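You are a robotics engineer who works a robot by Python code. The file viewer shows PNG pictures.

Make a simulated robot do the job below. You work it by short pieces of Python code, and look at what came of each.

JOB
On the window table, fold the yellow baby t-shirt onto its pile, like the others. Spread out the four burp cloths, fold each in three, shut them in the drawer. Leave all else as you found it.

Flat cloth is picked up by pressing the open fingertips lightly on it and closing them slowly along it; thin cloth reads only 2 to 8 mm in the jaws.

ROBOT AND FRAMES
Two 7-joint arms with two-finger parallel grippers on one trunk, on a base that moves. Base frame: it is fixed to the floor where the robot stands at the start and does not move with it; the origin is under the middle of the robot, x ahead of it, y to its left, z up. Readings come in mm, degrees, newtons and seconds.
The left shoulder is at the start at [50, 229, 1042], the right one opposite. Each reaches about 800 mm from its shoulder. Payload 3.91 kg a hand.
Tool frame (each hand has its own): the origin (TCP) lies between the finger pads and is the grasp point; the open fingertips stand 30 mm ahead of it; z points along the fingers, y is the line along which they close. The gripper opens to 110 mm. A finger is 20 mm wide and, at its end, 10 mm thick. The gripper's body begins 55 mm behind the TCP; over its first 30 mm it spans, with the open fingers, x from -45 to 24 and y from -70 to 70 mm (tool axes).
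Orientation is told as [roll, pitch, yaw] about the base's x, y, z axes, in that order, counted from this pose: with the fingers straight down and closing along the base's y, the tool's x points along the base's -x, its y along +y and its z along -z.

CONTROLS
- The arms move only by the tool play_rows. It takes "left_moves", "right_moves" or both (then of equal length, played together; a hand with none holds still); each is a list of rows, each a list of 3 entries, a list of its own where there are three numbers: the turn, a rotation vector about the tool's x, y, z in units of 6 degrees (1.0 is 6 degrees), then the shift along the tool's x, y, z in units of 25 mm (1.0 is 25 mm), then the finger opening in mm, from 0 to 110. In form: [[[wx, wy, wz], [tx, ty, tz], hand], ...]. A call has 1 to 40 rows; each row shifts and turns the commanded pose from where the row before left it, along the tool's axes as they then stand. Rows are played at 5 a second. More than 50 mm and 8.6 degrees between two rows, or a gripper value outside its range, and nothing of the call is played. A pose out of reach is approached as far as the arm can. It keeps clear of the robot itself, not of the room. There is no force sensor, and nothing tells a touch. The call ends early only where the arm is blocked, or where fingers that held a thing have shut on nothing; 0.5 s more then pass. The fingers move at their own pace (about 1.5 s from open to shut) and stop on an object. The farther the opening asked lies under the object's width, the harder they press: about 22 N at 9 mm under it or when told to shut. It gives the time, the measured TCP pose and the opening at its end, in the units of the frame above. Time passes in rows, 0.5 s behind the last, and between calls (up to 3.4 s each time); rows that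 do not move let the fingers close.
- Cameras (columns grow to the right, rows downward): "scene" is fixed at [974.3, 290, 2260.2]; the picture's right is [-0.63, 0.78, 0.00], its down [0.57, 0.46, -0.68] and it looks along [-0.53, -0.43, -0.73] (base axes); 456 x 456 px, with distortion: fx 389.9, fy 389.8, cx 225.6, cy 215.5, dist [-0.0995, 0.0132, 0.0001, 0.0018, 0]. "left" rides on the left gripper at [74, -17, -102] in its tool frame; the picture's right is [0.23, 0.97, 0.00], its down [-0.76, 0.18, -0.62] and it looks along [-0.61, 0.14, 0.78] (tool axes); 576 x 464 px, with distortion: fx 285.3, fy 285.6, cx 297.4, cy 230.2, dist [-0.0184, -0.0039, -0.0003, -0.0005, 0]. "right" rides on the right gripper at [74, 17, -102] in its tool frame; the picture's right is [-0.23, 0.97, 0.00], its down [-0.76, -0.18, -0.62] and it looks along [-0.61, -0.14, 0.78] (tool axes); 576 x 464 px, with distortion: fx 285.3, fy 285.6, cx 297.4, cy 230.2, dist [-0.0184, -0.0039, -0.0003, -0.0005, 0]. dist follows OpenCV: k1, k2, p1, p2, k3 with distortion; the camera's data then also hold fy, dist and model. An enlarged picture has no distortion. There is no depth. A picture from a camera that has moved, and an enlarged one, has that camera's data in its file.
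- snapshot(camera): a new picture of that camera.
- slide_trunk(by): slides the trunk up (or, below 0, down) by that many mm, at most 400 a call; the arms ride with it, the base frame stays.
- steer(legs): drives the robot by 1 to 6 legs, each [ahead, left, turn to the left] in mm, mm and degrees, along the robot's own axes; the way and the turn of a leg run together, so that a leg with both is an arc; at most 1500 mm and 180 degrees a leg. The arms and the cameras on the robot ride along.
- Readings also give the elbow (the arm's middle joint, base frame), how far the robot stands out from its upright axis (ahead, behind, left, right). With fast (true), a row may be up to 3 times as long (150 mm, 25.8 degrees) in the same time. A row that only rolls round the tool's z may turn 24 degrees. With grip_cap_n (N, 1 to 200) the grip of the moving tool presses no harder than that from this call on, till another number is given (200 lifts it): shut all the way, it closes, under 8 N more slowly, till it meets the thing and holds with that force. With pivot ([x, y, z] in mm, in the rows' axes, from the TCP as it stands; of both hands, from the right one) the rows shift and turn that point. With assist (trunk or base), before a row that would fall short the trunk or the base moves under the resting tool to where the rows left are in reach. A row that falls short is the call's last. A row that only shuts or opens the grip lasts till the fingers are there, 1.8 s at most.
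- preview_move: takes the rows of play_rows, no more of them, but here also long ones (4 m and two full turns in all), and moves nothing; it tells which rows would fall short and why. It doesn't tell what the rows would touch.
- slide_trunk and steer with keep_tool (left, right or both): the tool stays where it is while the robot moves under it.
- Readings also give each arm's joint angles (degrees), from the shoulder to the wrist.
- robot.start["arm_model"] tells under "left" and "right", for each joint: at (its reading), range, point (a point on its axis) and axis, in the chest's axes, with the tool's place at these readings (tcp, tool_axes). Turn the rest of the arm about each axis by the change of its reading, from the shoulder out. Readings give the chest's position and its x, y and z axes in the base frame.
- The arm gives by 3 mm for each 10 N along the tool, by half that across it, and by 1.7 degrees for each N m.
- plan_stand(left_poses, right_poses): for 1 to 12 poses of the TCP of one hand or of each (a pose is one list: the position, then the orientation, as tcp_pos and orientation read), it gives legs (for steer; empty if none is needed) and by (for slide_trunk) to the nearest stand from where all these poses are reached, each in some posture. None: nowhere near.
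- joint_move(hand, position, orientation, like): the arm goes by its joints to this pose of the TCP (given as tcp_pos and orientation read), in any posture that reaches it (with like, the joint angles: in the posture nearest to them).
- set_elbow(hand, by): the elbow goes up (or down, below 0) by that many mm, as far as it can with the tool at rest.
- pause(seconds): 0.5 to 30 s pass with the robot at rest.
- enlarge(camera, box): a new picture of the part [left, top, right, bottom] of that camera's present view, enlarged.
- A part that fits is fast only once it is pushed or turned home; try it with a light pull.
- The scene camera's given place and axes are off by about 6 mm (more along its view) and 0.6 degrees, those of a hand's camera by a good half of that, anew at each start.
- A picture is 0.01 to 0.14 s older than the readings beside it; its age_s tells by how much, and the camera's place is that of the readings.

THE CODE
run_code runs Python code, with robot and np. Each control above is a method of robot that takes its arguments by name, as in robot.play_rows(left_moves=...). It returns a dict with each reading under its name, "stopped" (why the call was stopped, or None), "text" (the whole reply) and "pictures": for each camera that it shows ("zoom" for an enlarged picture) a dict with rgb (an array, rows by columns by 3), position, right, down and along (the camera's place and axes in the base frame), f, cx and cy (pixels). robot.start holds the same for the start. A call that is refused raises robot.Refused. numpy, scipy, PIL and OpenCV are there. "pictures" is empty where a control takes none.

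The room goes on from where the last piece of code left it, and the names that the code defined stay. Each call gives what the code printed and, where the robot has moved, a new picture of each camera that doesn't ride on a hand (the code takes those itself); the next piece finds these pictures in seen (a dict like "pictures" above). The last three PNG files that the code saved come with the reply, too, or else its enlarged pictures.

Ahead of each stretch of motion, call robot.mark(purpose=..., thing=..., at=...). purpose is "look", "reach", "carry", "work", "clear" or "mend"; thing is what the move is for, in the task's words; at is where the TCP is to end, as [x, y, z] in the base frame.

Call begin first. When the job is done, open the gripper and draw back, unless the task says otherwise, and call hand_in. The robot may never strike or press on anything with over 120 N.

Request:
begin()

```text
The code runs in /workdir/runs/start0.
time_s: 0.0
left_tcp_pos: [486.7, 74.5, 1016.2]
left_orientation: [0.1, -0.1, 0.0]
left_grip_width: 109.9
left_joint angles: [113.6, 21.1, -94.5, 80.5, -69.0, 97.7, -119.9]
left_elbow: [321.9, 322.0, 1159.0]
right_tcp_pos: [339.0, -240.0, 946.5]
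right_orientation: [0.0, 0.3, 0.0]
right_grip_width: 109.9
right_joint angles: [109.6, 64.2, -91.6, 127.6, -73.1, 97.5, -115.6]
right_elbow: [194.2, -499.1, 1091.8]
trunk travel left (down, up): [-262.0, 241.0]
robot x, y, heading: [0.1, -2.3, -0.2]
stands out: [540.0, 300.0, 380.0, 560.0]
chest position: [0.1, -0.0, 1041.4]
chest axes: [[1.0, 0.0, 0.0], [0.0, 1.0, 0.0], [0.0, 0.0, 1.0]]
at 0 s; pictures: scene
```

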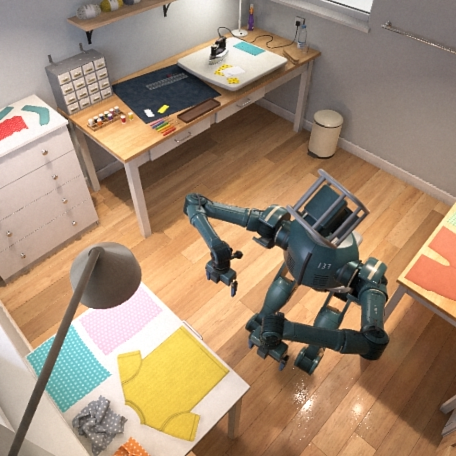

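```python
from PIL import Image
import json
print(robot.start.keys())
print({k:v for k,v in robot.start.items() if k not in('pictures','text')})
print([m for m in dir(robot) if not m.startswith('_')])
def save(p,name,scale=1):
    im=Image.fromarray(p['rgb'])
    if scale!=1: im=im.resize((int(im.width*scale),int(im.height*scale)),Image.LANCZOS)
    im.save(name)
L=robot.snapshot(camera='left');R=robot.snapshot(camera='right')
print(L['text']);print({k:v for k,v in L['pictures']['left'].items() if k!='rgb'})
save(L['pictures']['left'],'l.png',1.5);save(R['pictures']['right'],'r.png',1.5)
save(robot.start['pictures']['scene'],'s.png',2.4)
print({k:v for k,v in robot.start['pictures']['scene'].items() if k!='rgb'})
```

```text
dict_keys(['stopped', 'text', 'time_s', 'left_tcp_pos', 'left_orientation', 'left_grip_width', 'left_joint angles', 'left_elbow', 'right_tcp_pos', 'right_orientation', 'right_grip_width', 'right_joint angles', 'right_elbow', 'trunk travel left (down, up)', 'robot x, y, heading', 'stands out', 'chest position', 'chest axes', 'pictures', 'arm_model'])
{'stopped': None, 'time_s': 0.0, 'left_tcp_pos': [486.7, 74.5, 1016.2], 'left_orientation': [0.1, -0.1, 0.0], 'left_grip_width': 109.9, 'left_joint angles': [113.6, 21.1, -94.5, 80.5, -69.0, 97.7, -119.9], 'left_elbow': [321.9, 322.0, 1159.0], 'right_tcp_pos': [339.0, -240.0, 946.5], 'right_orientation': [0.0, 0.3, 0.0], 'right_grip_width': 109.9, 'right_joint angles': [109.6, 64.2, -91.6, 127.6, -73.1, 97.5, -115.6], 'right_elbow': [194.2, -499.1, 1091.8], 'trunk travel left (down, up)': [-262.0, 241.0], 'robot x, y, heading': [0.1, -2.3, -0.2], 'stands out': [540.0, 300.0, 380.0, 560.0], 'chest position': [0.1, -0.0, 1041.4], 'chest axes': [[1.0, 0.0, 0.0], [0.0, 1.0, 0.0], [0.0, 0.0, 1.0]], 'arm_model':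 {'left': {'at': [113.65, 21.05, -94.46, 80.52, -68.96, 97.67, -119.93], 'range': [[-66.0, 170.0], [-23.0, 147.0], [-147.0, 147.0], [2.0, 144.0], [-164.0, 164.0], [-115.0, 115.0], [-172.0, 172.0]], 'point': [[50.0, 164.6, 0.0], [50.0, 229.0, 0.0], [129.5, 262.4, 34.8], [322.2, 321.7, 117.5], [385.4, 249.5, 137.4], [486.4, 74.3, 164.5], [486.5, 74.4, 109.5]], 'axis': [[0.0, -1.0, 0.0], [-0.4011, 0.0, 0.916], [-0.8549, -0.3592, -0.3743], [0.3743, 0.0726, -0.9245], [-0.4951, 0.8586, -0.133], [0.8662, 0.4997, 0.0015], [-0.001, -0.0012, 1.0]], 'slides': [False, False, False, False, False, False, False], 'tcp': [486.6, 74.5, -25.5], 'tool_axes': [[-1.0, -0.0009, -0.0011], [-0.0009, 1.0, 0.0012], [0.001, 0.0012, -1.0]]}, 'right': {'at': [109.55, 64.16, -91.57, 127.58, -73.1, 97.54, -115.55], 'range': [[-66.0, 170.0], [-23.0, 147.0], [-147.0, 147.0], [2.0, 144.0], [-164.0, 164.0], [-115.0, 115.0], [-172.0, 172.0]], 'point': [[50.0, -164.6, 0.0], [50.0, -229.0, 0.0], [88.2, -312.7, 13.6], [194.5, -499.3, 50.7], [252.6, -422.4, 68.8], [340.0, -240.0, 95.1], [339.7, -240.0, 40.1]], 'axis': [[0.0, -1.0, 0.0], [0.3346, 0.0, -0.9423], [0.4107, -0.9, 0.1459], [-0.3113, 0.0119, 0.9502], [0.4286, 0.8942, 0.1292], [-0.902, 0.4316, 0.0051], [-0.0055, 0.0004, -1.0]], 'slides': [False, False, False, False, False, False, False], 'tcp': [339.0, -239.9, -94.9], 'tool_axes': [[-1.0, 0.0003, 0.0055], [0.0003, 1.0, 0.0004], [-0.0055, 0.0004, -1.0]]}}}
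['Refused', 'start']
taken
{'position': array([ 412.7,   56.8, 1117. ]), 'right': array([-2.275e-01,  9.737e-01,  6.000e-04]), 'down': array([0.7619, 0.1776, 0.6228]), 'along': array([ 0.6064,  0.1421, -0.7824]), 'f': 285.3, 'cx': 297.4, 'cy': 230.2, 'fy': 285.6, 'dist': array([-0.0184, -0.0039, -0.0003, -0.0005,  0.    ]), 'model': 'radial', 'age_s': 0.03}
{'position': array([ 974.3,  290. , 2260.2]), 'right': array([-0.6264,  0.7795,  0.    ]), 'down': array([ 0.5709,  0.4589, -0.6808]), 'along': array([-0.5307, -0.4265, -0.7325]), 'f': 389.9, 'cx': 225.6, 'cy': 215.5, 'fy': 389.8, 'dist': array([-0.0995,  0.0132,  0.0001,  0.0018,  0.    ]), 'model': 'radial', 'age_s': 0.084}
at 0 s; pictures: l.png, r.png, s.png
```

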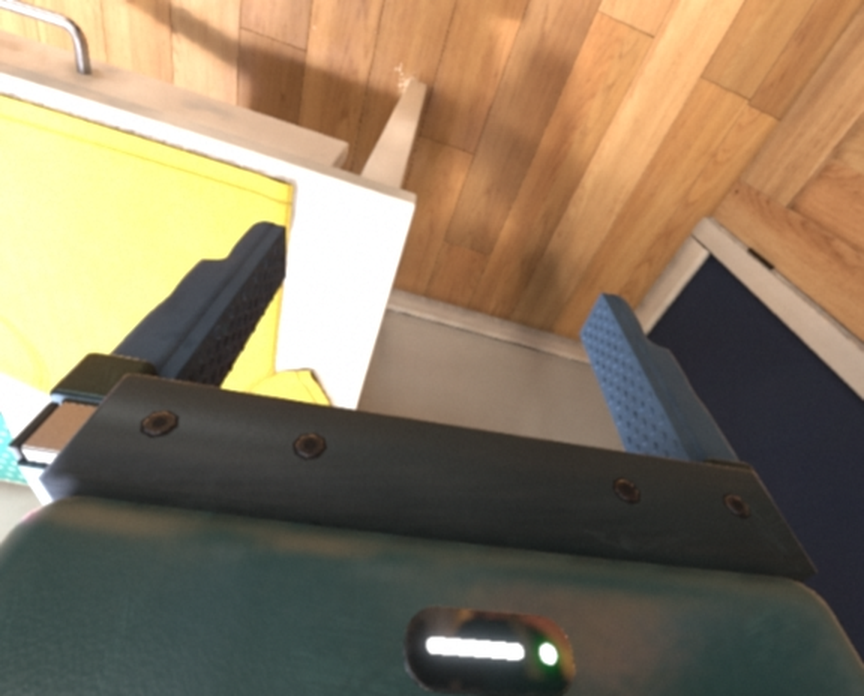

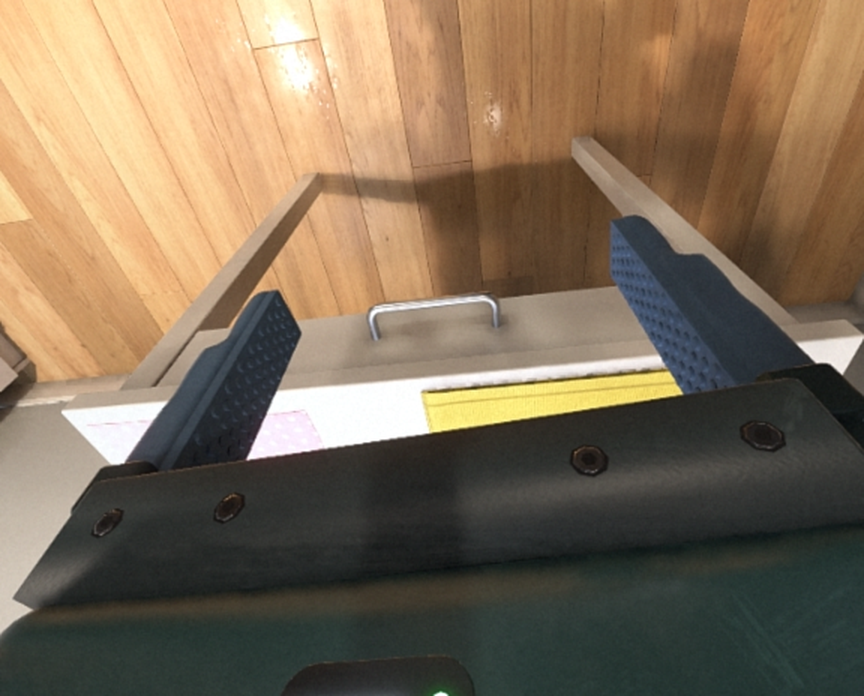

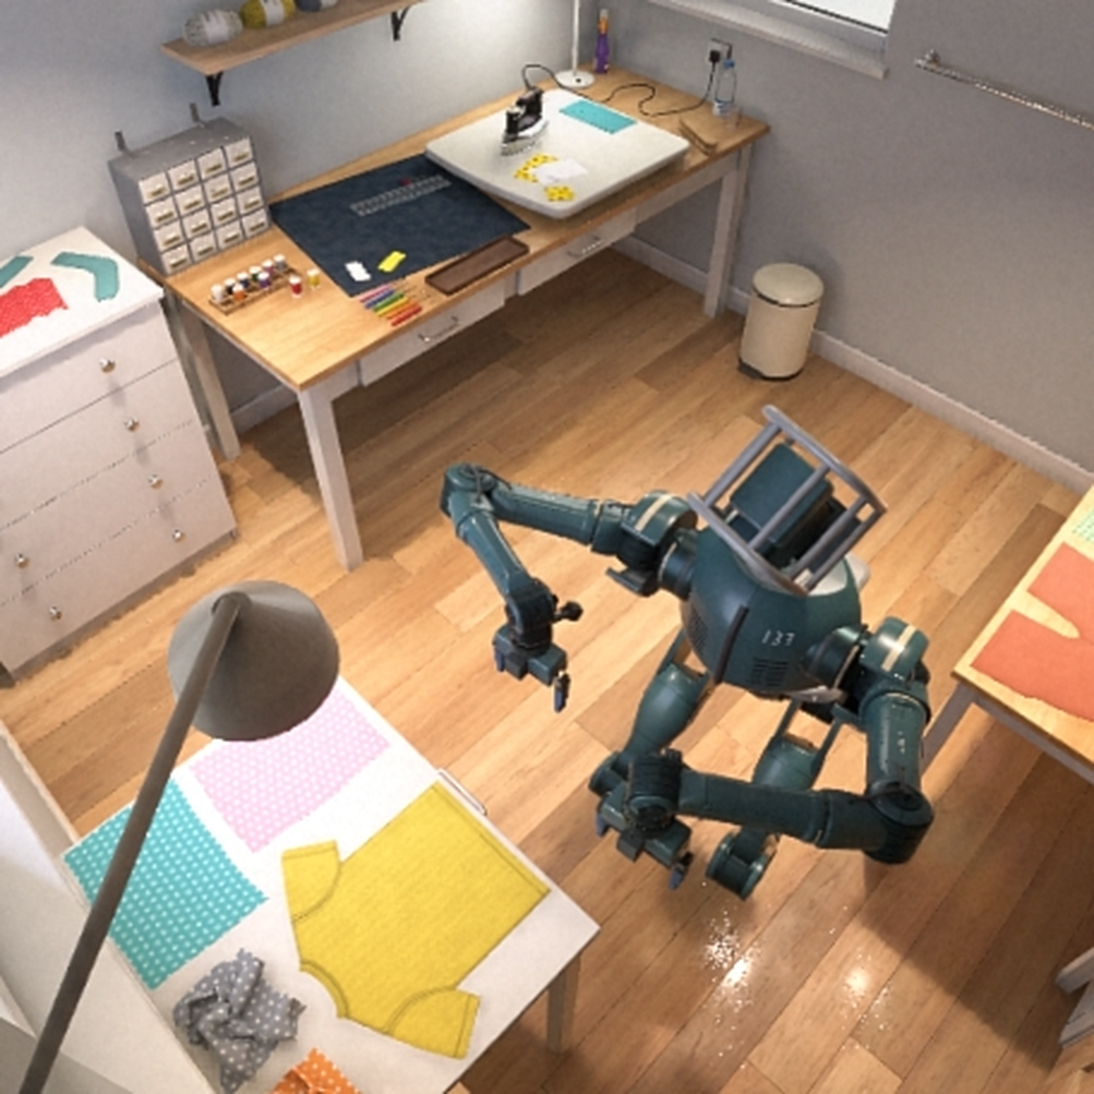

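```python
import cv2
from scipy.spatial.transform import Rotation as Rot
def ray(p,u,v):
    u=np.atleast_1d(np.array(u,float));v=np.atleast_1d(np.array(v,float))
    K=np.array([[p['f'],0,p['cx']],[0,p.get('fy',p['f']),p['cy']],[0,0,1]])
    d=p.get('dist',None)
    if d is None: d=np.zeros(5)
    n=cv2.undistortPoints(np.stack([u,v],-1).reshape(-1,1,2),K,np.array(d,float)).reshape(-1,2)
    r=n[:,:1]*p['right']+n[:,1:]*p['down']+p['along']
    return r/np.linalg.norm(r,axis=1,keepdims=True)
def onz(p,u,v,z):
    r=ray(p,u,v); o=np.array(p['position'])
    return np.squeeze(o+r*((z-o[2])/r[:,2:]))
def proj(p,X):
    X=np.atleast_2d(np.array(X,float))-p['position']
    c=np.stack([X@p['right'],X@p['down'],X@p['along']],-1)
    x=c[:,0]/c[:,2];y=c[:,1]/c[:,2]
    d=p.get('dist',None)
    if d is None: d=np.zeros(5)
    r2=x*x+y*y;k=1+d[0]*r2+d[1]*r2**2+d[4]*r2**3
    xd=x*k+2*d[2]*x*y+d[3]*(r2+2*x*x);yd=y*k+d[2]*(r2+2*y*y)+2*d[3]*x*y
    uv=np.stack([p['f']*xd+p['cx'],p.get('fy',p['f'])*yd+p['cy']],-1)
    uv[(c[:,2]<=0)|(r2>4)]=-1e4
    return np.squeeze(uv)
def tri(obs):
    A=np.zeros((3,3));b=np.zeros(3)
    for p,u,v in obs:
        r=ray(p,u,v)[0];M=np.eye(3)-np.outer(r,r);A+=M;b+=M@p['position']
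    X=np.linalg.solve(A,b)
    return X,[round(float(np.linalg.norm(np.cross(X-p['position'],ray(p,u,v)[0]))),1) for p,u,v in obs]
S0=robot.start['pictures']['scene'];L0=L['pictures']['left'];R0=R['pictures']['right']
z=robot.enlarge(camera='scene',box=[0,230,260,456]);Z0=z['pictures']['zoom'];print(Z0['rgb'].shape,{k:v for k,v in Z0.items() if k!='rgb'})
save(Z0,'z.png',1.5)
print('corner',tri([(S0,599/2.4,929/2.4),(L0,415/1.5,195/1.5)]))
print('shirt hem L',tri([(S0,551/2.4,892/2.4),(L0,293/1.5,183/1.5)]))
print('shirt hem R',tri([(S0,439/2.4,781/2.4),(R0,422/1.5,391/1.5)]))
print('pink',tri([(S0,391/2.4,742/2.4),(R0,306/1.5,410/1.5)]))
```

```text
(456, 456, 3) {'position': array([ 974.3,  290. , 2260.2]), 'right': array([-0.6264,  0.7795,  0.    ]), 'down': array([ 0.5709,  0.4589, -0.6808]), 'along': array([-0.5307, -0.4265, -0.7325]), 'f': 634.1, 'cx': 398.2, 'cy': 29.0, 'age_s': 0.084}
corner (array([529.63134731,  53.38367175, 792.48742811]), [6.5, 6.5])
shirt hem L (array([535.69922483, -36.36460794, 802.79364335]), [8.0, 8.0])
shirt hem R (array([ 502.41195743, -305.5780045 ,  796.74289365]), [7.6, 7.6])
pink (array([ 504.01661675, -416.50983716,  795.19082156]), [13.3, 13.3])
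at 0 s; pictures: z.png
```

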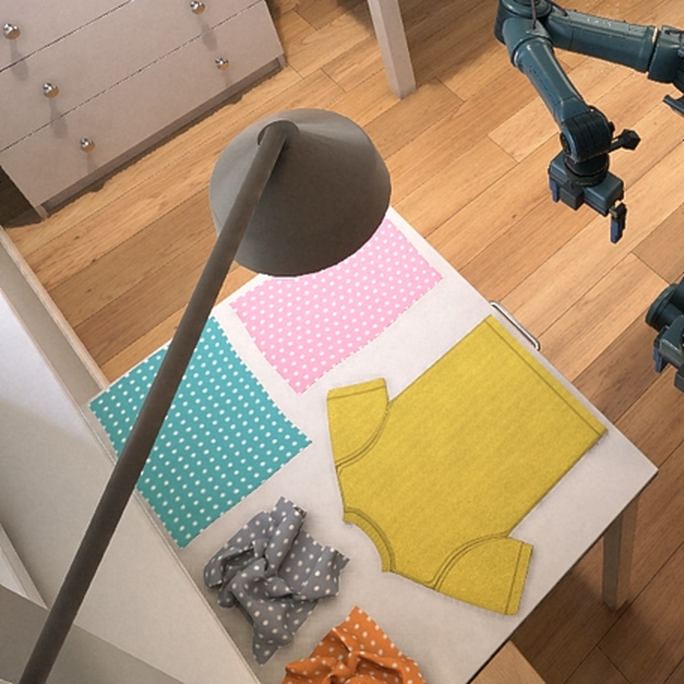

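```python
def ortho(p,z,xr=(400,1300),yr=(-850,350),res=1.2,grid=100,name=None,marks=()):
    # top view: up = +x, left = +y
    xs=np.arange(xr[1],xr[0],-res);ys=np.arange(yr[1],yr[0],-res)
    Y,X=np.meshgrid(ys,xs)
    uv=proj(p,np.stack([X.ravel(),Y.ravel(),np.full(X.size,z)],-1)).astype(np.float32)
    im=cv2.remap(p['rgb'],uv[:,0].reshape(X.shape),uv[:,1].reshape(X.shape),cv2.INTER_CUBIC)
    im=np.ascontiguousarray(im)
    if grid:
        ov=im.copy()
        for x in range(int(np.ceil(xr[0]/grid))*grid,int(xr[1])+1,grid):
            r=int(round((xr[1]-x)/res));cv2.line(ov,(0,r),(im.shape[1],r),(0,0,255),1)
        for y in range(int(np.ceil(yr[0]/grid))*grid,int(yr[1])+1,grid):
            c=int(round((yr[1]-y)/res));cv2.line(ov,(c,0),(c,im.shape[0]),(0,0,255),1)
        im=cv2.addWeighted(ov,0.3,im,0.7,0)
        for x in range(int(np.ceil(xr[0]/grid))*grid,int(xr[1])+1,grid):
            r=int(round((xr[1]-x)/res));cv2.putText(im,str(x),(2,r-2),0,0.42,(255,0,0),1,cv2.LINE_AA)
        for y in range(int(np.ceil(yr[0]/grid))*grid,int(yr[1])+1,grid):
            c=int(round((yr[1]-y)/res));cv2.putText(im,str(y),(c+2,12),0,0.42,(255,0,0),1,cv2.LINE_AA)
    for m in marks:
        cv2.drawMarker(im,(int(round((yr[1]-m[1])/res)),int(round((xr[1]-m[0])/res))),(255,0,0),cv2.MARKER_CROSS,10,1)
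    if name: Image.fromarray(im).save(name)
    return im
ortho(Z0,795,name='o.png');
z=robot.enlarge(camera='scene',box=[100,340,260,456]);Z1=z['pictures']['zoom'];save(Z1,'z1.png',2)
```

```text
at 0 s; pictures: o.png, z1.png
```

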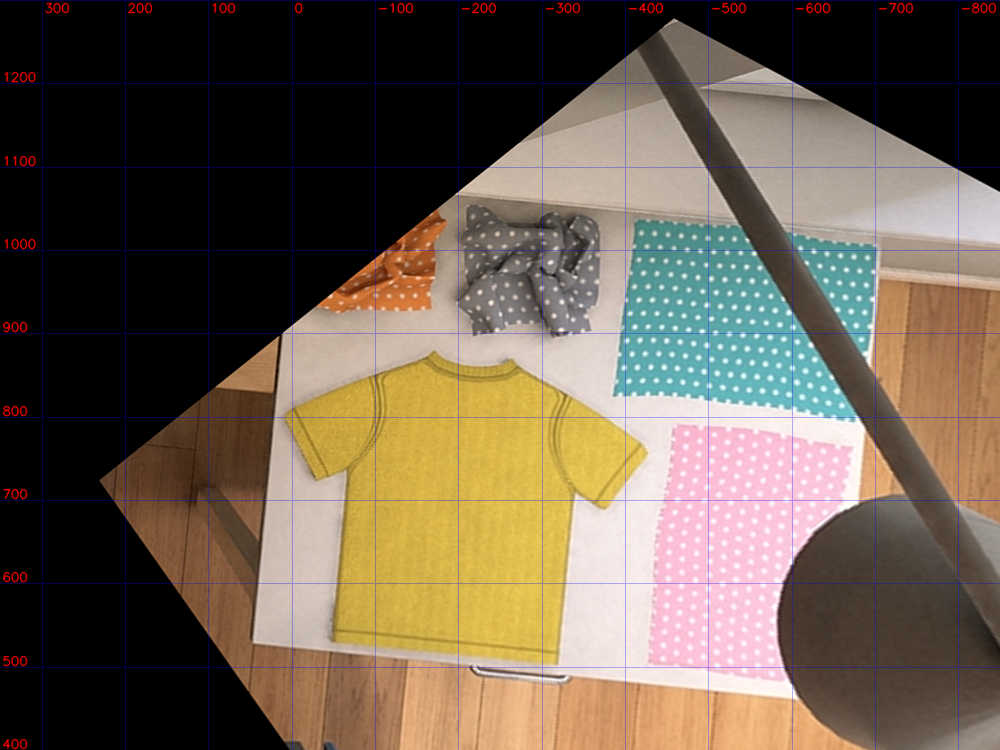

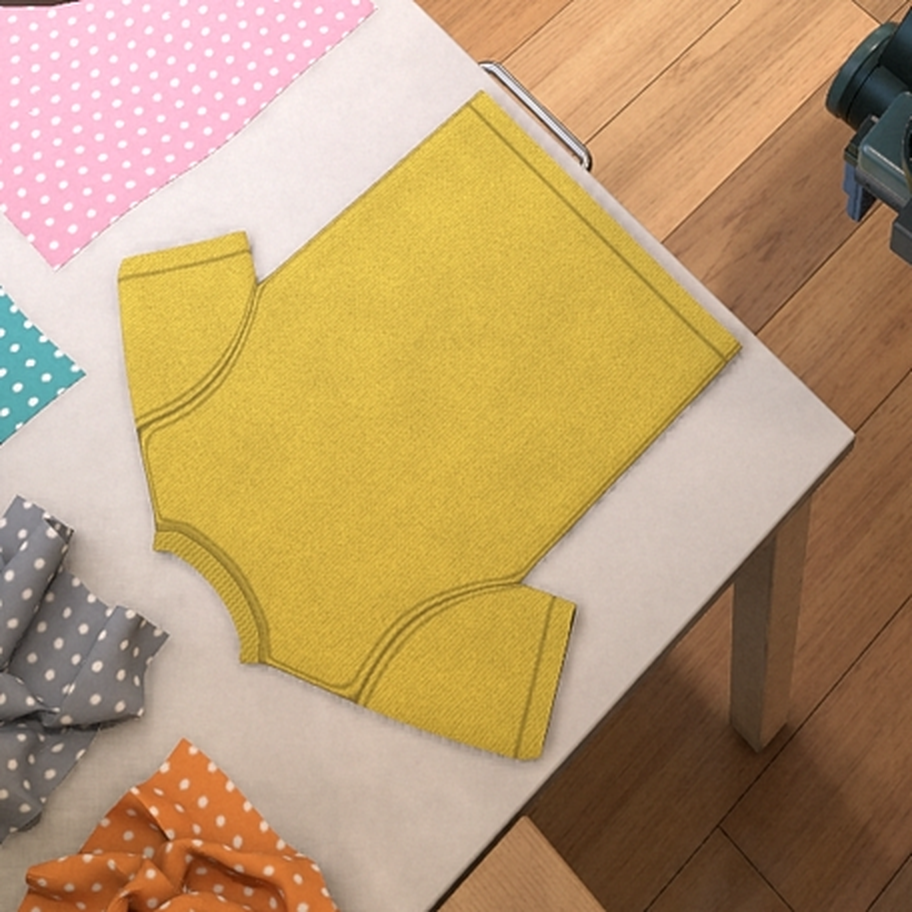

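```python
R0m=np.diag([-1.,1.,-1.])
def RM(o): return Rot.from_euler('xyz',o,degrees=True).as_matrix()@R0m
def OR(R): return Rot.from_matrix(R@R0m.T).as_euler('xyz',degrees=True)
ST={}
def upd(r):
    for k,v in r.items():
        if k not in('pictures','text','arm_model'): ST[k]=v
    return r
upd(robot.start)
GR={'left':110.,'right':110.}
def pose(h): return np.array(ST[h+'_tcp_pos'],float),RM(ST[h+'_orientation'])
def rows_from(p,R,seq):
    rows=[]
    for (q,Q,g) in seq:
        t=R.T@(q-p)/25.;w=Rot.from_matrix(R.T@Q).as_rotvec(degrees=True)/6.
        rows.append([[float(a) for a in w],[float(a) for a in t],float(g)]);p,R=q,Q
    return rows
def lin(p,R,q,Q,g0,g1,n,ease=True):
    rv=Rot.from_matrix(R.T@Q).as_rotvec();out=[]
    for i in range(1,n+1):
        s=i/n
        if ease: s=0.5*s+0.5*(3*s*s-2*s**3)
        out.append((p+(q-p)*s,R@Rot.from_rotvec(rv*s).as_matrix(),g0+(g1-g0)*i/n))
    return out
def show(r=None):
    if r is not None and r.get('stopped'): print('STOPPED',r['stopped'])
    for h in('left','right'): print(h,ST[h+'_tcp_pos'],ST[h+'_orientation'],'g',ST[h+'_grip_width'],'j',ST[h+'_joint angles'],'el',ST[h+'_elbow'])
    print('base',ST['robot x, y, heading'],'chest',ST['chest position'],'out',ST['stands out'],'t',ST['time_s'])
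def snap(c): 
    r=robot.snapshot(camera=c);return r['pictures'][c]
p,R=pose('left')
seq=lin(p,R,np.array([570,130,1090.]),RM([0,-18,0]),110,110,5)
rows=rows_from(p,R,seq)
print(robot.preview_move(left_moves=rows)['text'])
robot.mark(purpose='look',thing='the pile of t-shirts',at=[570,130,1090])
r=upd(robot.play_rows(left_moves=rows));show(r);print(r['text'])
L1=snap('left');Image.fromarray(L1['rgb'][::-1,::-1]).resize((1152,928),Image.LANCZOS).save('l.png')
```

```text
every row is in reach
left [570.3, 130.6, 1090.7] [0.0, -17.8, -0.1] g 109.9 j [118.6, 23.0, -93.8, 68.9, -80.8, 94.0, -134.2] el [307.9, 332.0, 1181.0]
right [339.0, -240.0, 946.6] [0.0, 0.3, 0.0] g 109.9 j [109.6, 64.2, -91.6, 127.6, -73.1, 97.5, -115.6] el [194.2, -499.1, 1091.8]
base [0.1, -2.3, -0.2] chest [0.1, -0.0, 1041.4] out [600.0, 300.0, 400.0, 560.0] t 1.6
time_s: 1.6
left_tcp_pos: [570.3, 130.6, 1090.7]
left_orientation: [0.0, -17.8, -0.1]
left_grip_width: 109.9
left_joint angles: [118.6, 23.0, -93.8, 68.9, -80.8, 94.0, -134.2]
left_elbow: [307.9, 332.0, 1181.0]
right_tcp_pos: [339.0, -240.0, 946.6]
right_orientation: [0.0, 0.3, 0.0]
right_grip_width: 109.9
right_joint angles: [109.6, 64.2, -91.6, 127.6, -73.1, 97.5, -115.6]
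right_elbow: [194.2, -499.1, 1091.8]
left joints allow a turn about the tool's z of: [30.0, -310.0]
trunk travel left (down, up): [-262.0, 241.0]
robot x, y, heading: [0.1, -2.3, -0.2]
stands out: [600.0, 300.0, 400.0, 560.0]
chest position: [0.1, -0.0, 1041.4]
chest axes: [[1.0, 0.0, 0.0], [0.0, 1.0, 0.0], [0.0, 0.0, 1.0]]
at 2 s; pictures: scene, l.png
```

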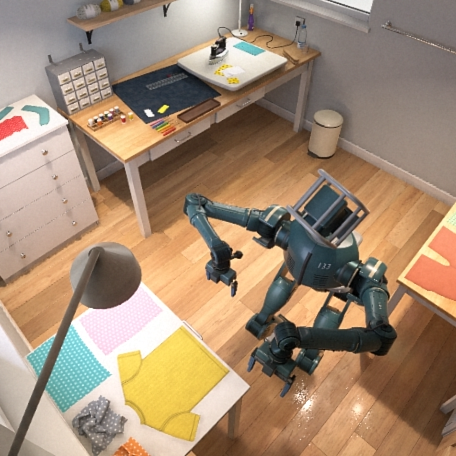

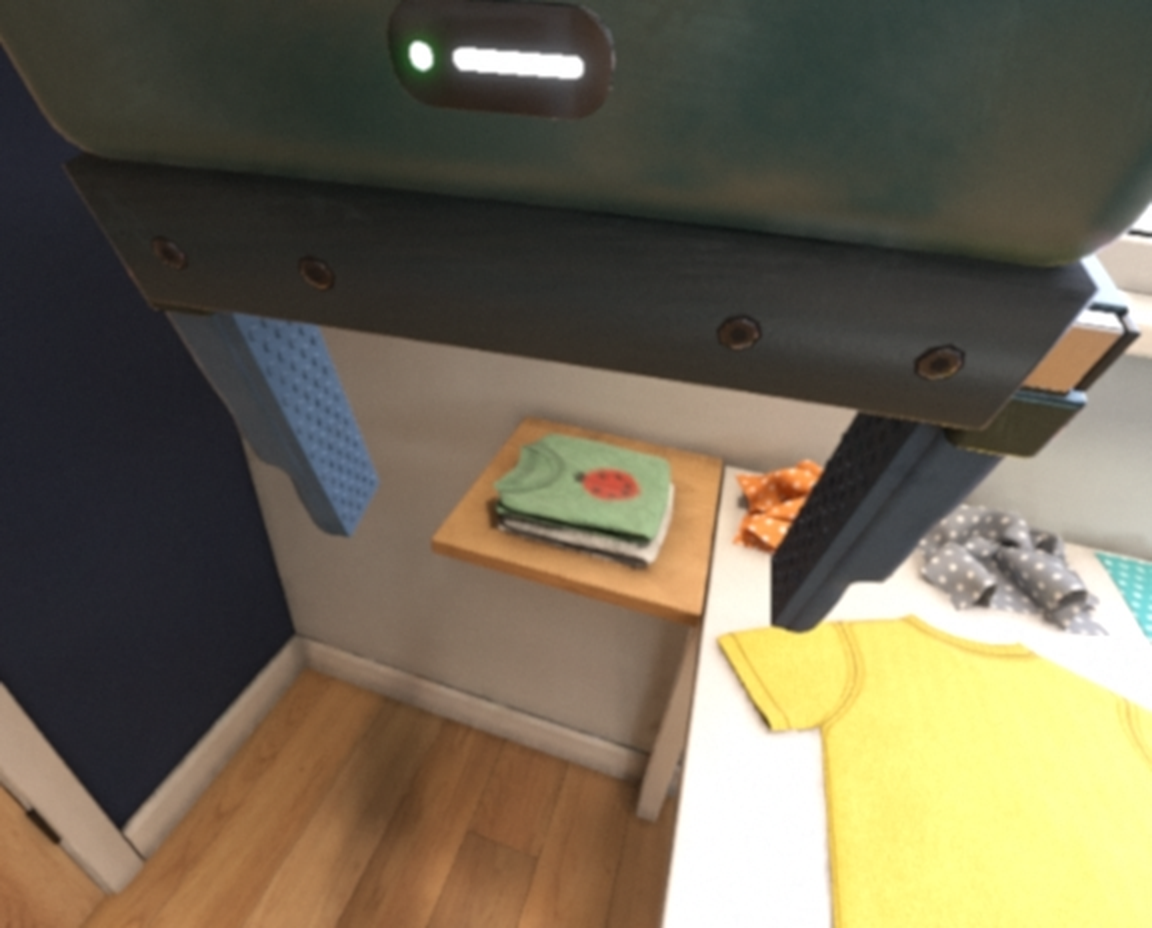

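```python
def zoom(c,box,name=None,flip=None,sc=2):
    r=robot.enlarge(camera=c,box=[int(b) for b in box]);p=r['pictures']['zoom']
    if name:
        a=p['rgb'][::-1,::-1] if (flip if flip is not None else c!='scene') else p['rgb']
        Image.fromarray(a).resize((int(a.shape[1]*sc),int(a.shape[0]*sc)),Image.LANCZOS).save(name)
    return p
LZ1=zoom('left',[205,140,370,275],'lz.png');print(LZ1['rgb'].shape)
ortho(L1,795,xr=(600,1250),yr=(-450,400),res=0.9,name='o.png');
LZ2=zoom('left',[230,165,340,255],'lz2.png')
```

```text
(461, 576, 3)
at 2 s; pictures: lz.png, o.png, lz2.png
```

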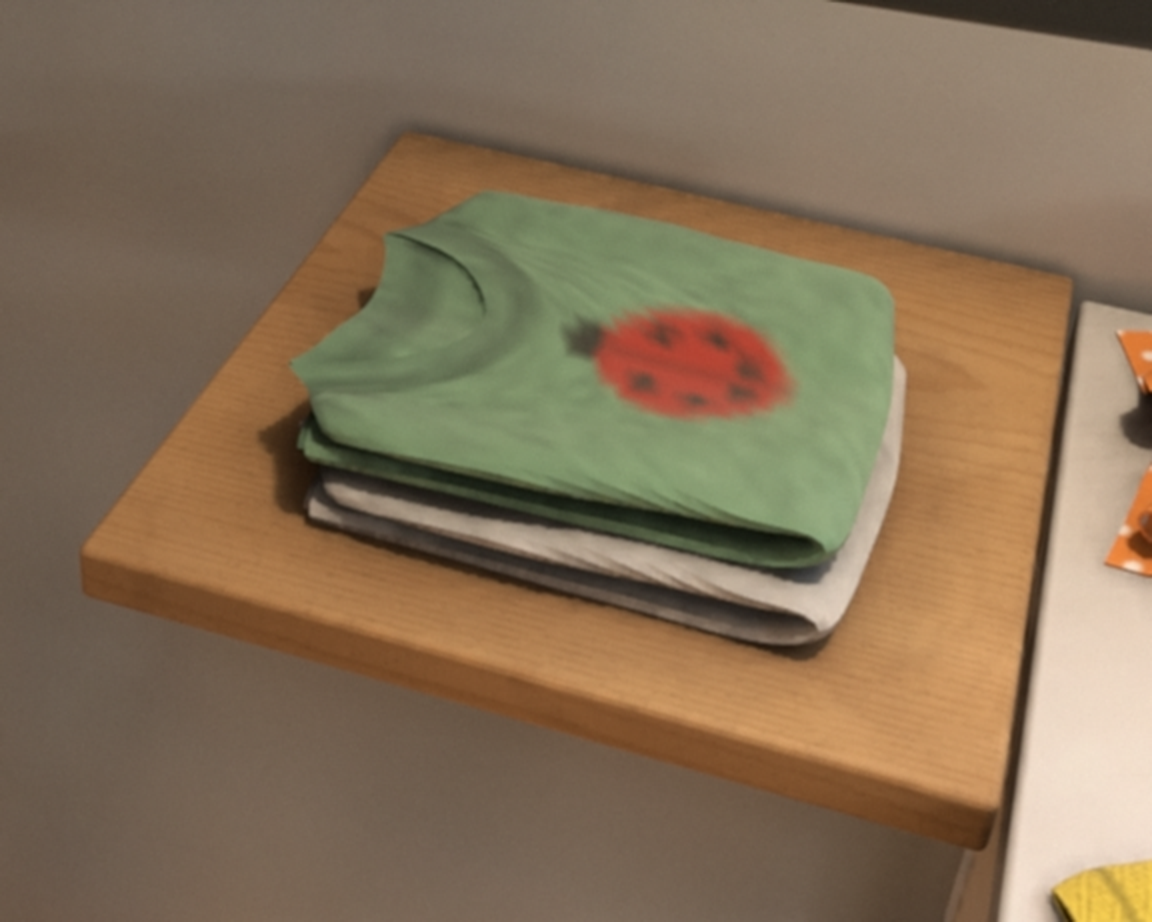

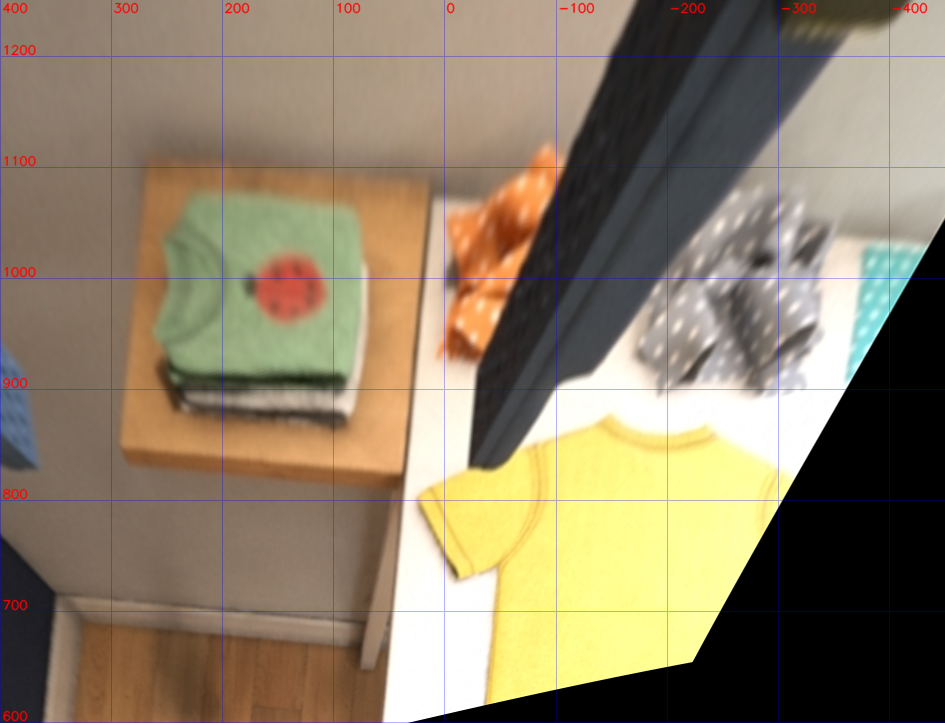

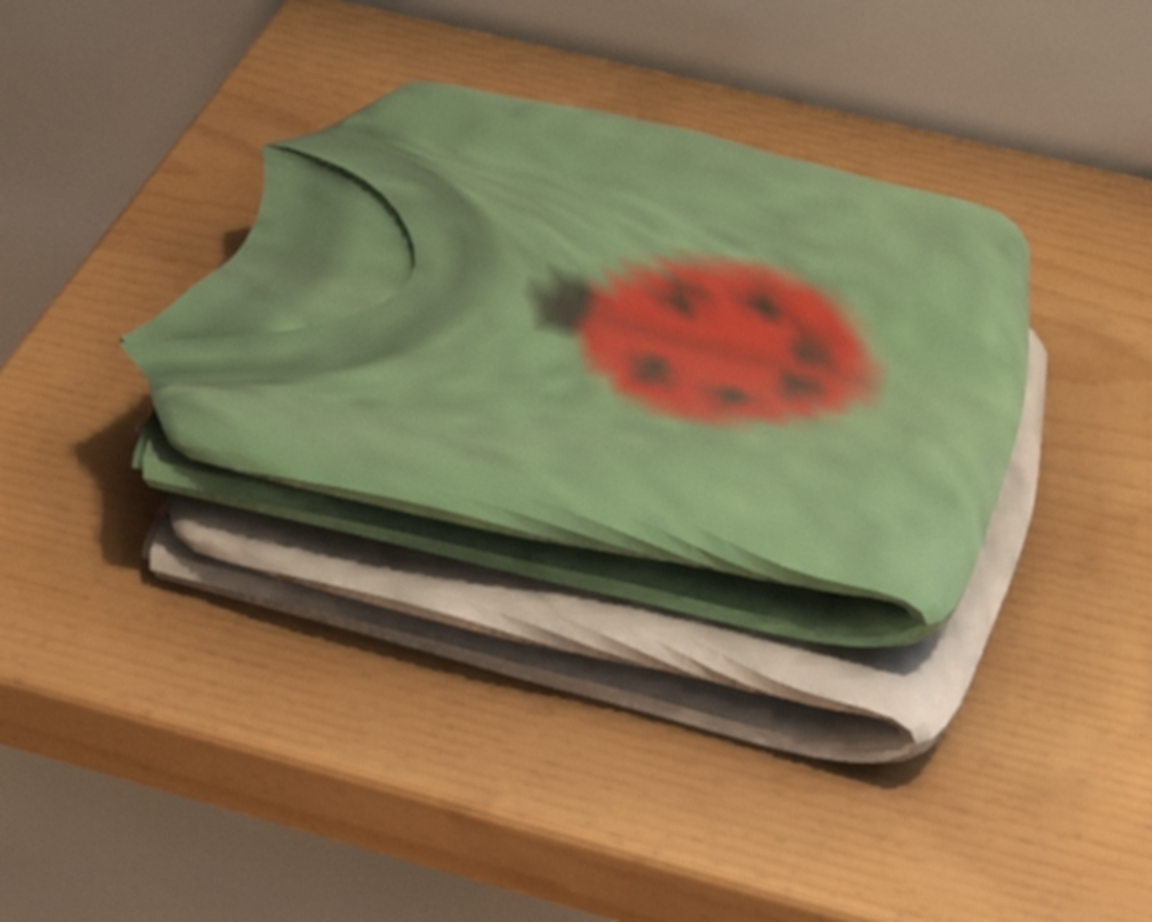

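```python
S1=snap('scene')
ZR=zoom('scene',[220,160,420,400],'z.png')
ortho(S1,0,xr=(-700,1200),yr=(-1000,1000),res=2,grid=200,name='o.png');
ortho(L1,0,xr=(300,1400),yr=(-400,1400),res=2,grid=200,name='o2.png');
print(robot.plan_stand(left_poses=[[950,150,860,0,0,0]])['text'])
print(robot.plan_stand(left_poses=[[1020,-420,825,0,0,0]])['text'])
print(robot.plan_stand(right_poses=[[1020,-420,825,0,0,0]])['text'])
```

```text
legs: [[225.0, 75.0, 0.0], [0.0, 0.0, -60.0]]
by: 0.0
legs: [[675.0, -975.0, 0.0]]
by: 0.0
legs: [[300.0, -225.0, 0.0], [0.0, 0.0, 60.0]]
by: -200.0
at 2 s; pictures: scene, z.png, o.png, o2.png
```

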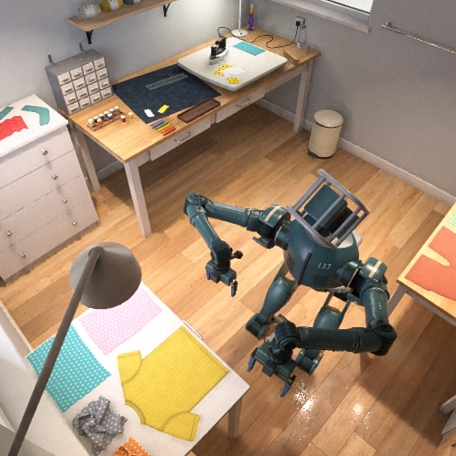

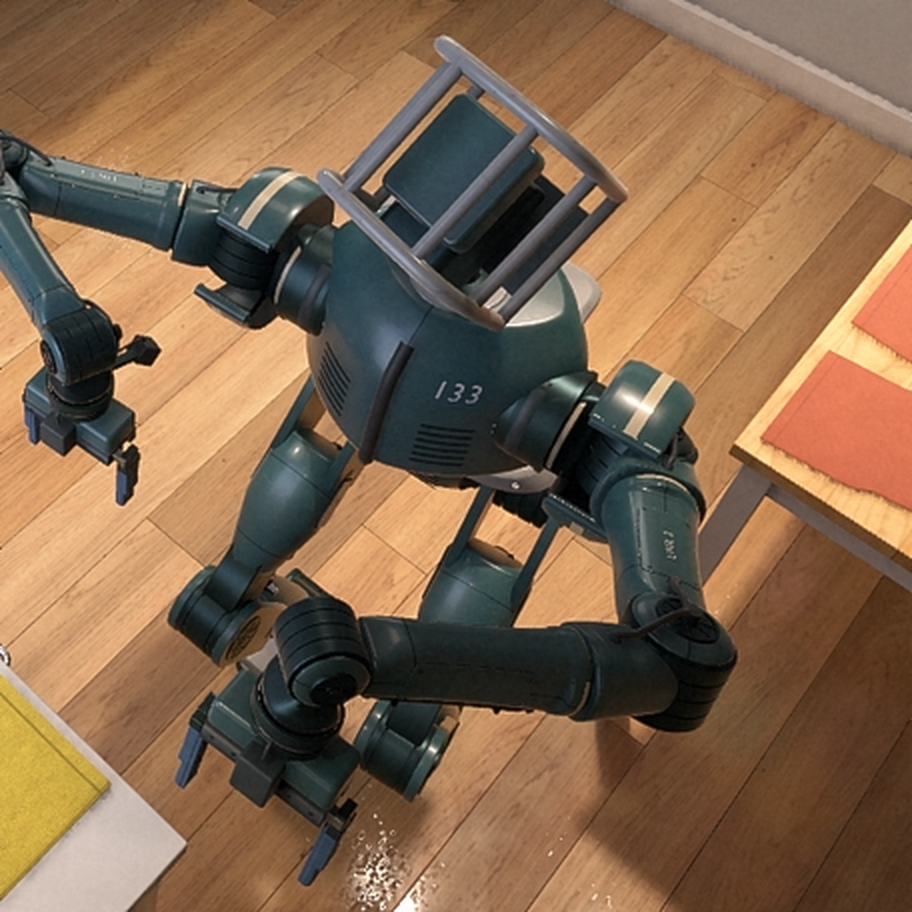

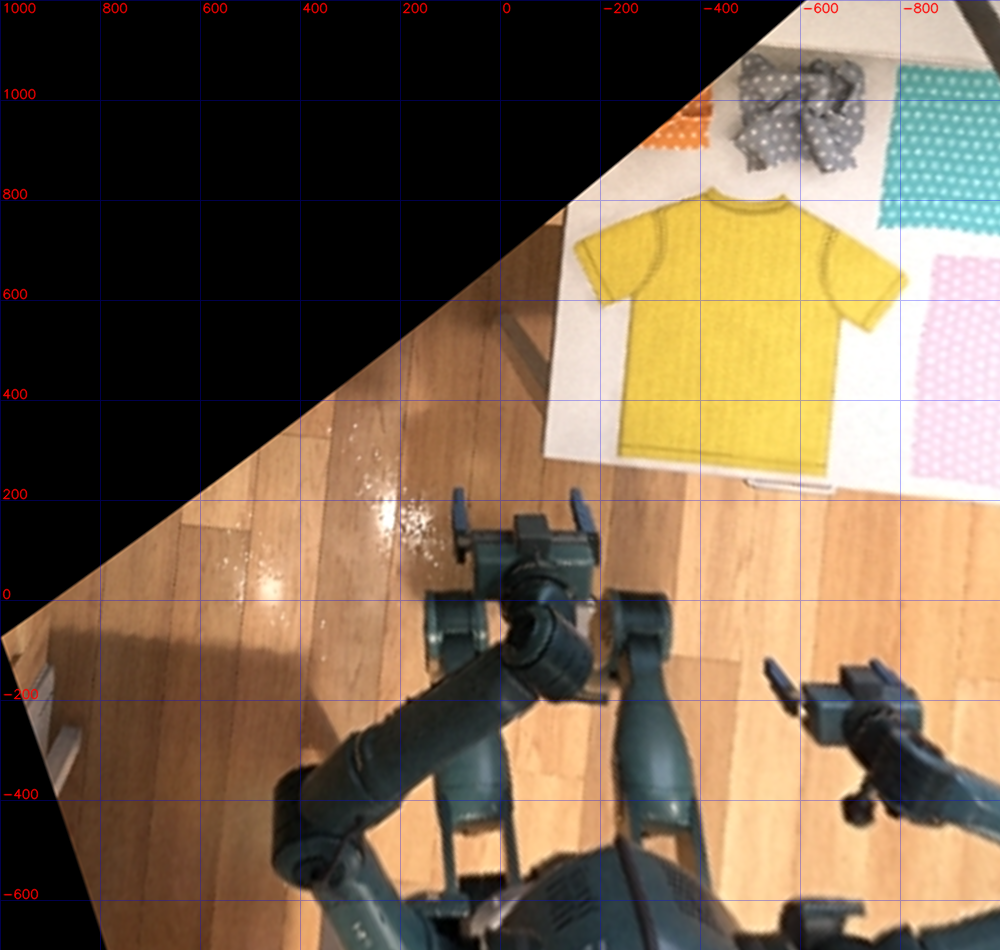

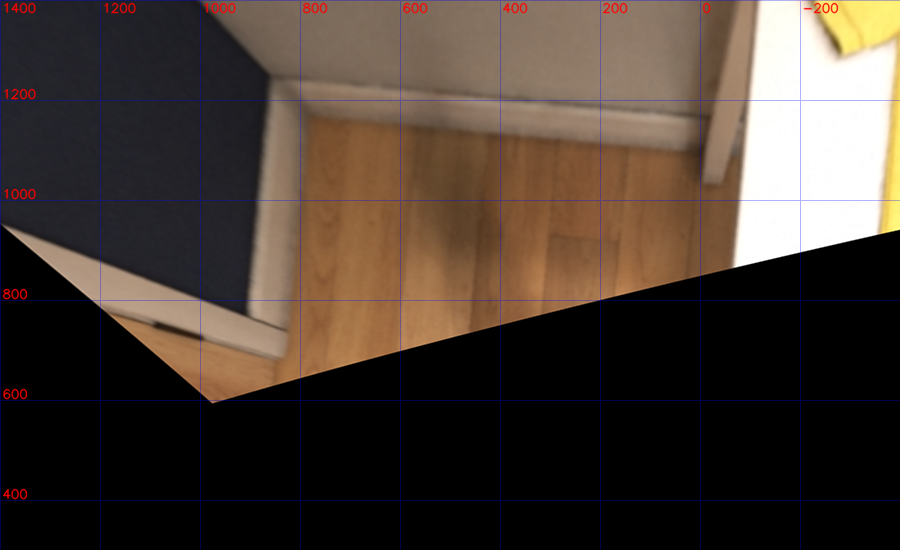

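```python
def ony(p,u,v,y):
    r=ray(p,u,v)[0];o=np.array(p['position']);return o+r*((y-o[1])/r[1])
print('ridge',ony(ZR,408/2,345/2,0),ony(ZR,365/2,460/2,0))
R1=snap('right')
RZ1=zoom('right',[20,170,500,330],'rz.png',flip=False)
LZ3=zoom('left',[0,20,260,240],'lz.png',flip=False)
ZT=zoom('scene',[20,280,255,456],'z.png')
```

```text
ridge [ 131.37037333    0.         1161.80886399] [ 169.27555213    0.         1005.28497987]
at 2 s; pictures: rz.png, lz.png, z.png
```

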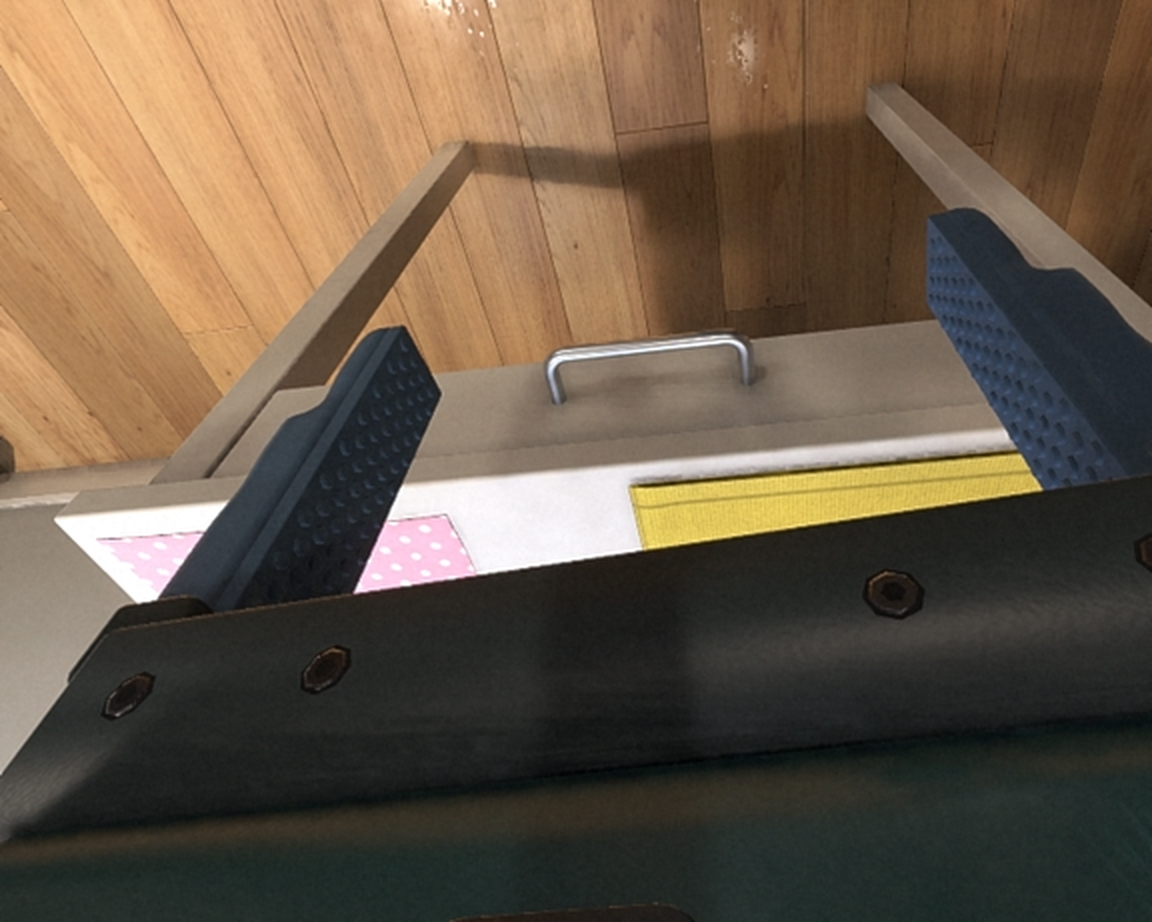

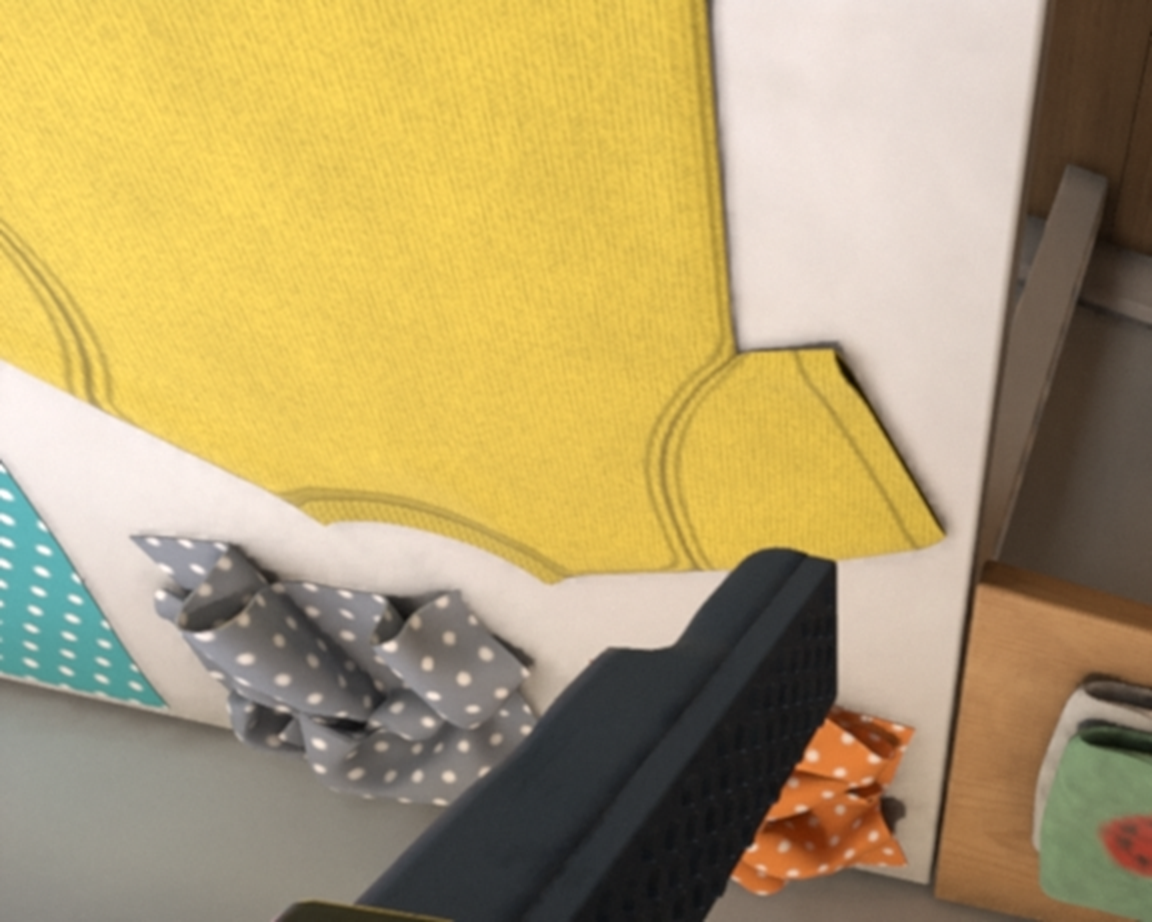

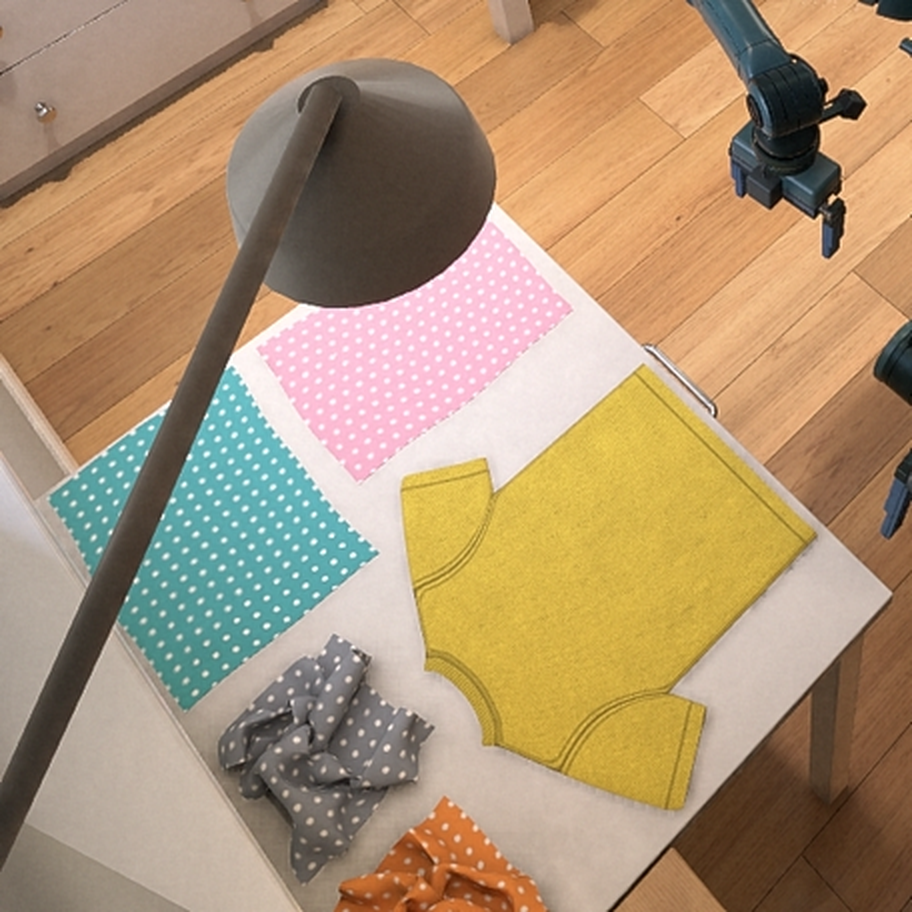

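```python
from scipy.optimize import least_squares
def adj(p,d):
    q=dict(p);B=np.stack([p['right'],p['down'],p['along']],1)
    B2=B@Rot.from_rotvec(d[3:],degrees=True).as_matrix()
    q['position']=p['position']+B@d[:3];q['right'],q['down'],q['along']=B2.T
    return q
h2=lambda u,v,s=2:((u+0.5)/s-0.5,(v+0.5)/s-0.5)
OBS=[]
def add(p,cam,s,d):
    for k,(u,v) in d.items(): OBS.append((p,cam,k,np.array(h2(u,v,s))))
add(ZT,'scene',2,dict(FL=(892,596),hemL=(817,537),hemR=(642,364),pinkNL=(573,310),slL=(707,706),suL=(683,809),uaL=(669,692),colL=(483,745),colR=(425,671),tealFL=(186,711),grayNR=(333,634)))
add(LZ3,'left',2,dict(slL=(836,349),suL=(944,536),uaL=(737,352),colL=(552,584),colR=(326,525),tealFL=(167,707),grayNR=(131,536),BL=(930,883)))
add(RZ1,'right',2,dict(hemR=(629,485),pinkNL=(447,515),pinkNR=(96,539),FR=(54,517)))
add(L0,'left',1.5,dict(FL=(415,195),hemL=(293,183),slL=(312,370),uaL=(275,371)))
TH=dict(FL=0,BL=0,FR=0,pinkNL=1.5,pinkNR=1.5,tealFL=1.5,grayNR=2)
pr,Rr=pose('right');pl,Rl=pose('left')
FIX=[(ZT,pr+Rr@[0,-60,30],h2(741,197)),(ZT,pr+Rr@[0,60,30],h2(829,253)),(ZR,pl+Rl@[0,-60,30],h2(185,783)),(ZR,pl+Rl@[0,60,30],h2(308,881))]
names=sorted({o[2] for o in OBS})
def unpack(x): return dict(scene=x[:6],left=x[6:12],right=x[12:18]),x[18],{n:np.array([*x[19+2*i:21+2*i],x[18]+TH.get(n,4)]) for i,n in enumerate(names)}
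def res(x):
    c,zt,P=unpack(x);r=[]
    for p,cam,k,uv in OBS:
        q=adj(p,c[cam]);dist=np.linalg.norm(P[k]-q['position'])
        r+=list((proj(q,P[k])-uv)/q['f']*dist/2.0)
    for p,X,uv in FIX:
        q=adj(p,c['scene']);r+=list((proj(q,X)-uv)/q['f']*1400/4)
    r+=list(c['scene']/[6,6,10,.6,.6,.6])+list(c['left']/[4,4,4,.5,.5,.5])+list(c['right']/[4,4,4,.5,.5,.5])
    return np.array(r)
x0=np.zeros(19+2*len(names));x0[18]=795
for i,n in enumerate(names):
    o=[o for o in OBS if o[2]==n][0];x0[19+2*i:21+2*i]=onz(o[0],*o[3],795)[:2]
sol=least_squares(res,x0);CAL,ZT_,P=unpack(sol.x)
np.set_printoptions(precision=1,suppress=True)
print({k:np.round(v,2).tolist() for k,v in CAL.items()},ZT_,np.sqrt(np.diag(np.linalg.inv(sol.jac.T@sol.jac)))[18]);print(P);print(res(sol.x))
d=P['FL']-P['FR'];print('table yaw',np.degrees(np.arctan2(d[1],d[0]))-90,np.linalg.norm(d));d=P['BL']-P['FL'];print(np.degrees(np.arctan2(d[1],d[0])),np.linalg.norm(d))
```

```text
{'scene': [-1.69, 1.22, 9.62, -0.65, 0.14, -0.32], 'left': [0.72, 0.47, -2.52, 0.21, -0.36, 0.18], 'right': [-0.76, 1.18, -0.2, -0.12, -0.08, 0.02]} 781.2958897684034 4.642578681808678
{'BL': array([1089.9,    4.5,  781.3]), 'FL': array([533.2,  58.7, 781.3]), 'FR': array([ 465.4, -637. ,  781.3]), 'colL': array([ 885.1, -157.2,  785.3]), 'colR': array([ 876.4, -248.1,  785.3]), 'grayNR': array([ 910.6, -344.6,  783.3]), 'hemL': array([539.5, -34.8, 785.3]), 'hemR': array([ 512.9, -304.5,  785.3]), 'pinkNL': array([ 513.9, -412.9,  782.8]), 'pinkNR': array([ 486. , -625.1,  782.8]), 'slL': array([730.7, -16. , 785.3]), 'suL': array([807.1,  21.7, 785.3]), 'tealFL': array([1042.1, -398.4,  782.8]), 'uaL': array([742.7, -52.9, 785.3])}
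[ 0.7 -1.5 -0.3  0.1  0.2 -0.  -0.   0.1 -0.3  1.3 -0.7 -0.2  0.1  0.3
  0.1  0.   0.2  0.  -0.1 -0.1  0.3  0.   0.3 -1.   0.8 -0.5 -0.  -0.3
 -0.1  0.1 -0.2  0.3  0.1 -0.  -0.2  0.3 -0.   0.  -0.1  0.2 -0.  -0.1
 -0.   0.  -0.   0.   0.   1.8  0.2 -0.2 -0.7 -0.6 -0.2  0.2  0.7  0.3
 -0.1  1.3 -0.2 -0.4 -0.5 -0.7 -0.3  0.2  1.  -1.1  0.2 -0.5  0.2  0.1
 -0.6  0.4 -0.7  0.4 -0.2  0.3 -0.1 -0.2 -0.2  0. ]
table yaw -5.565368001543433 698.9467112607149
-5.557926232119304 559.288939554648
at 2 s; pictures: none, as the robot has not moved
```

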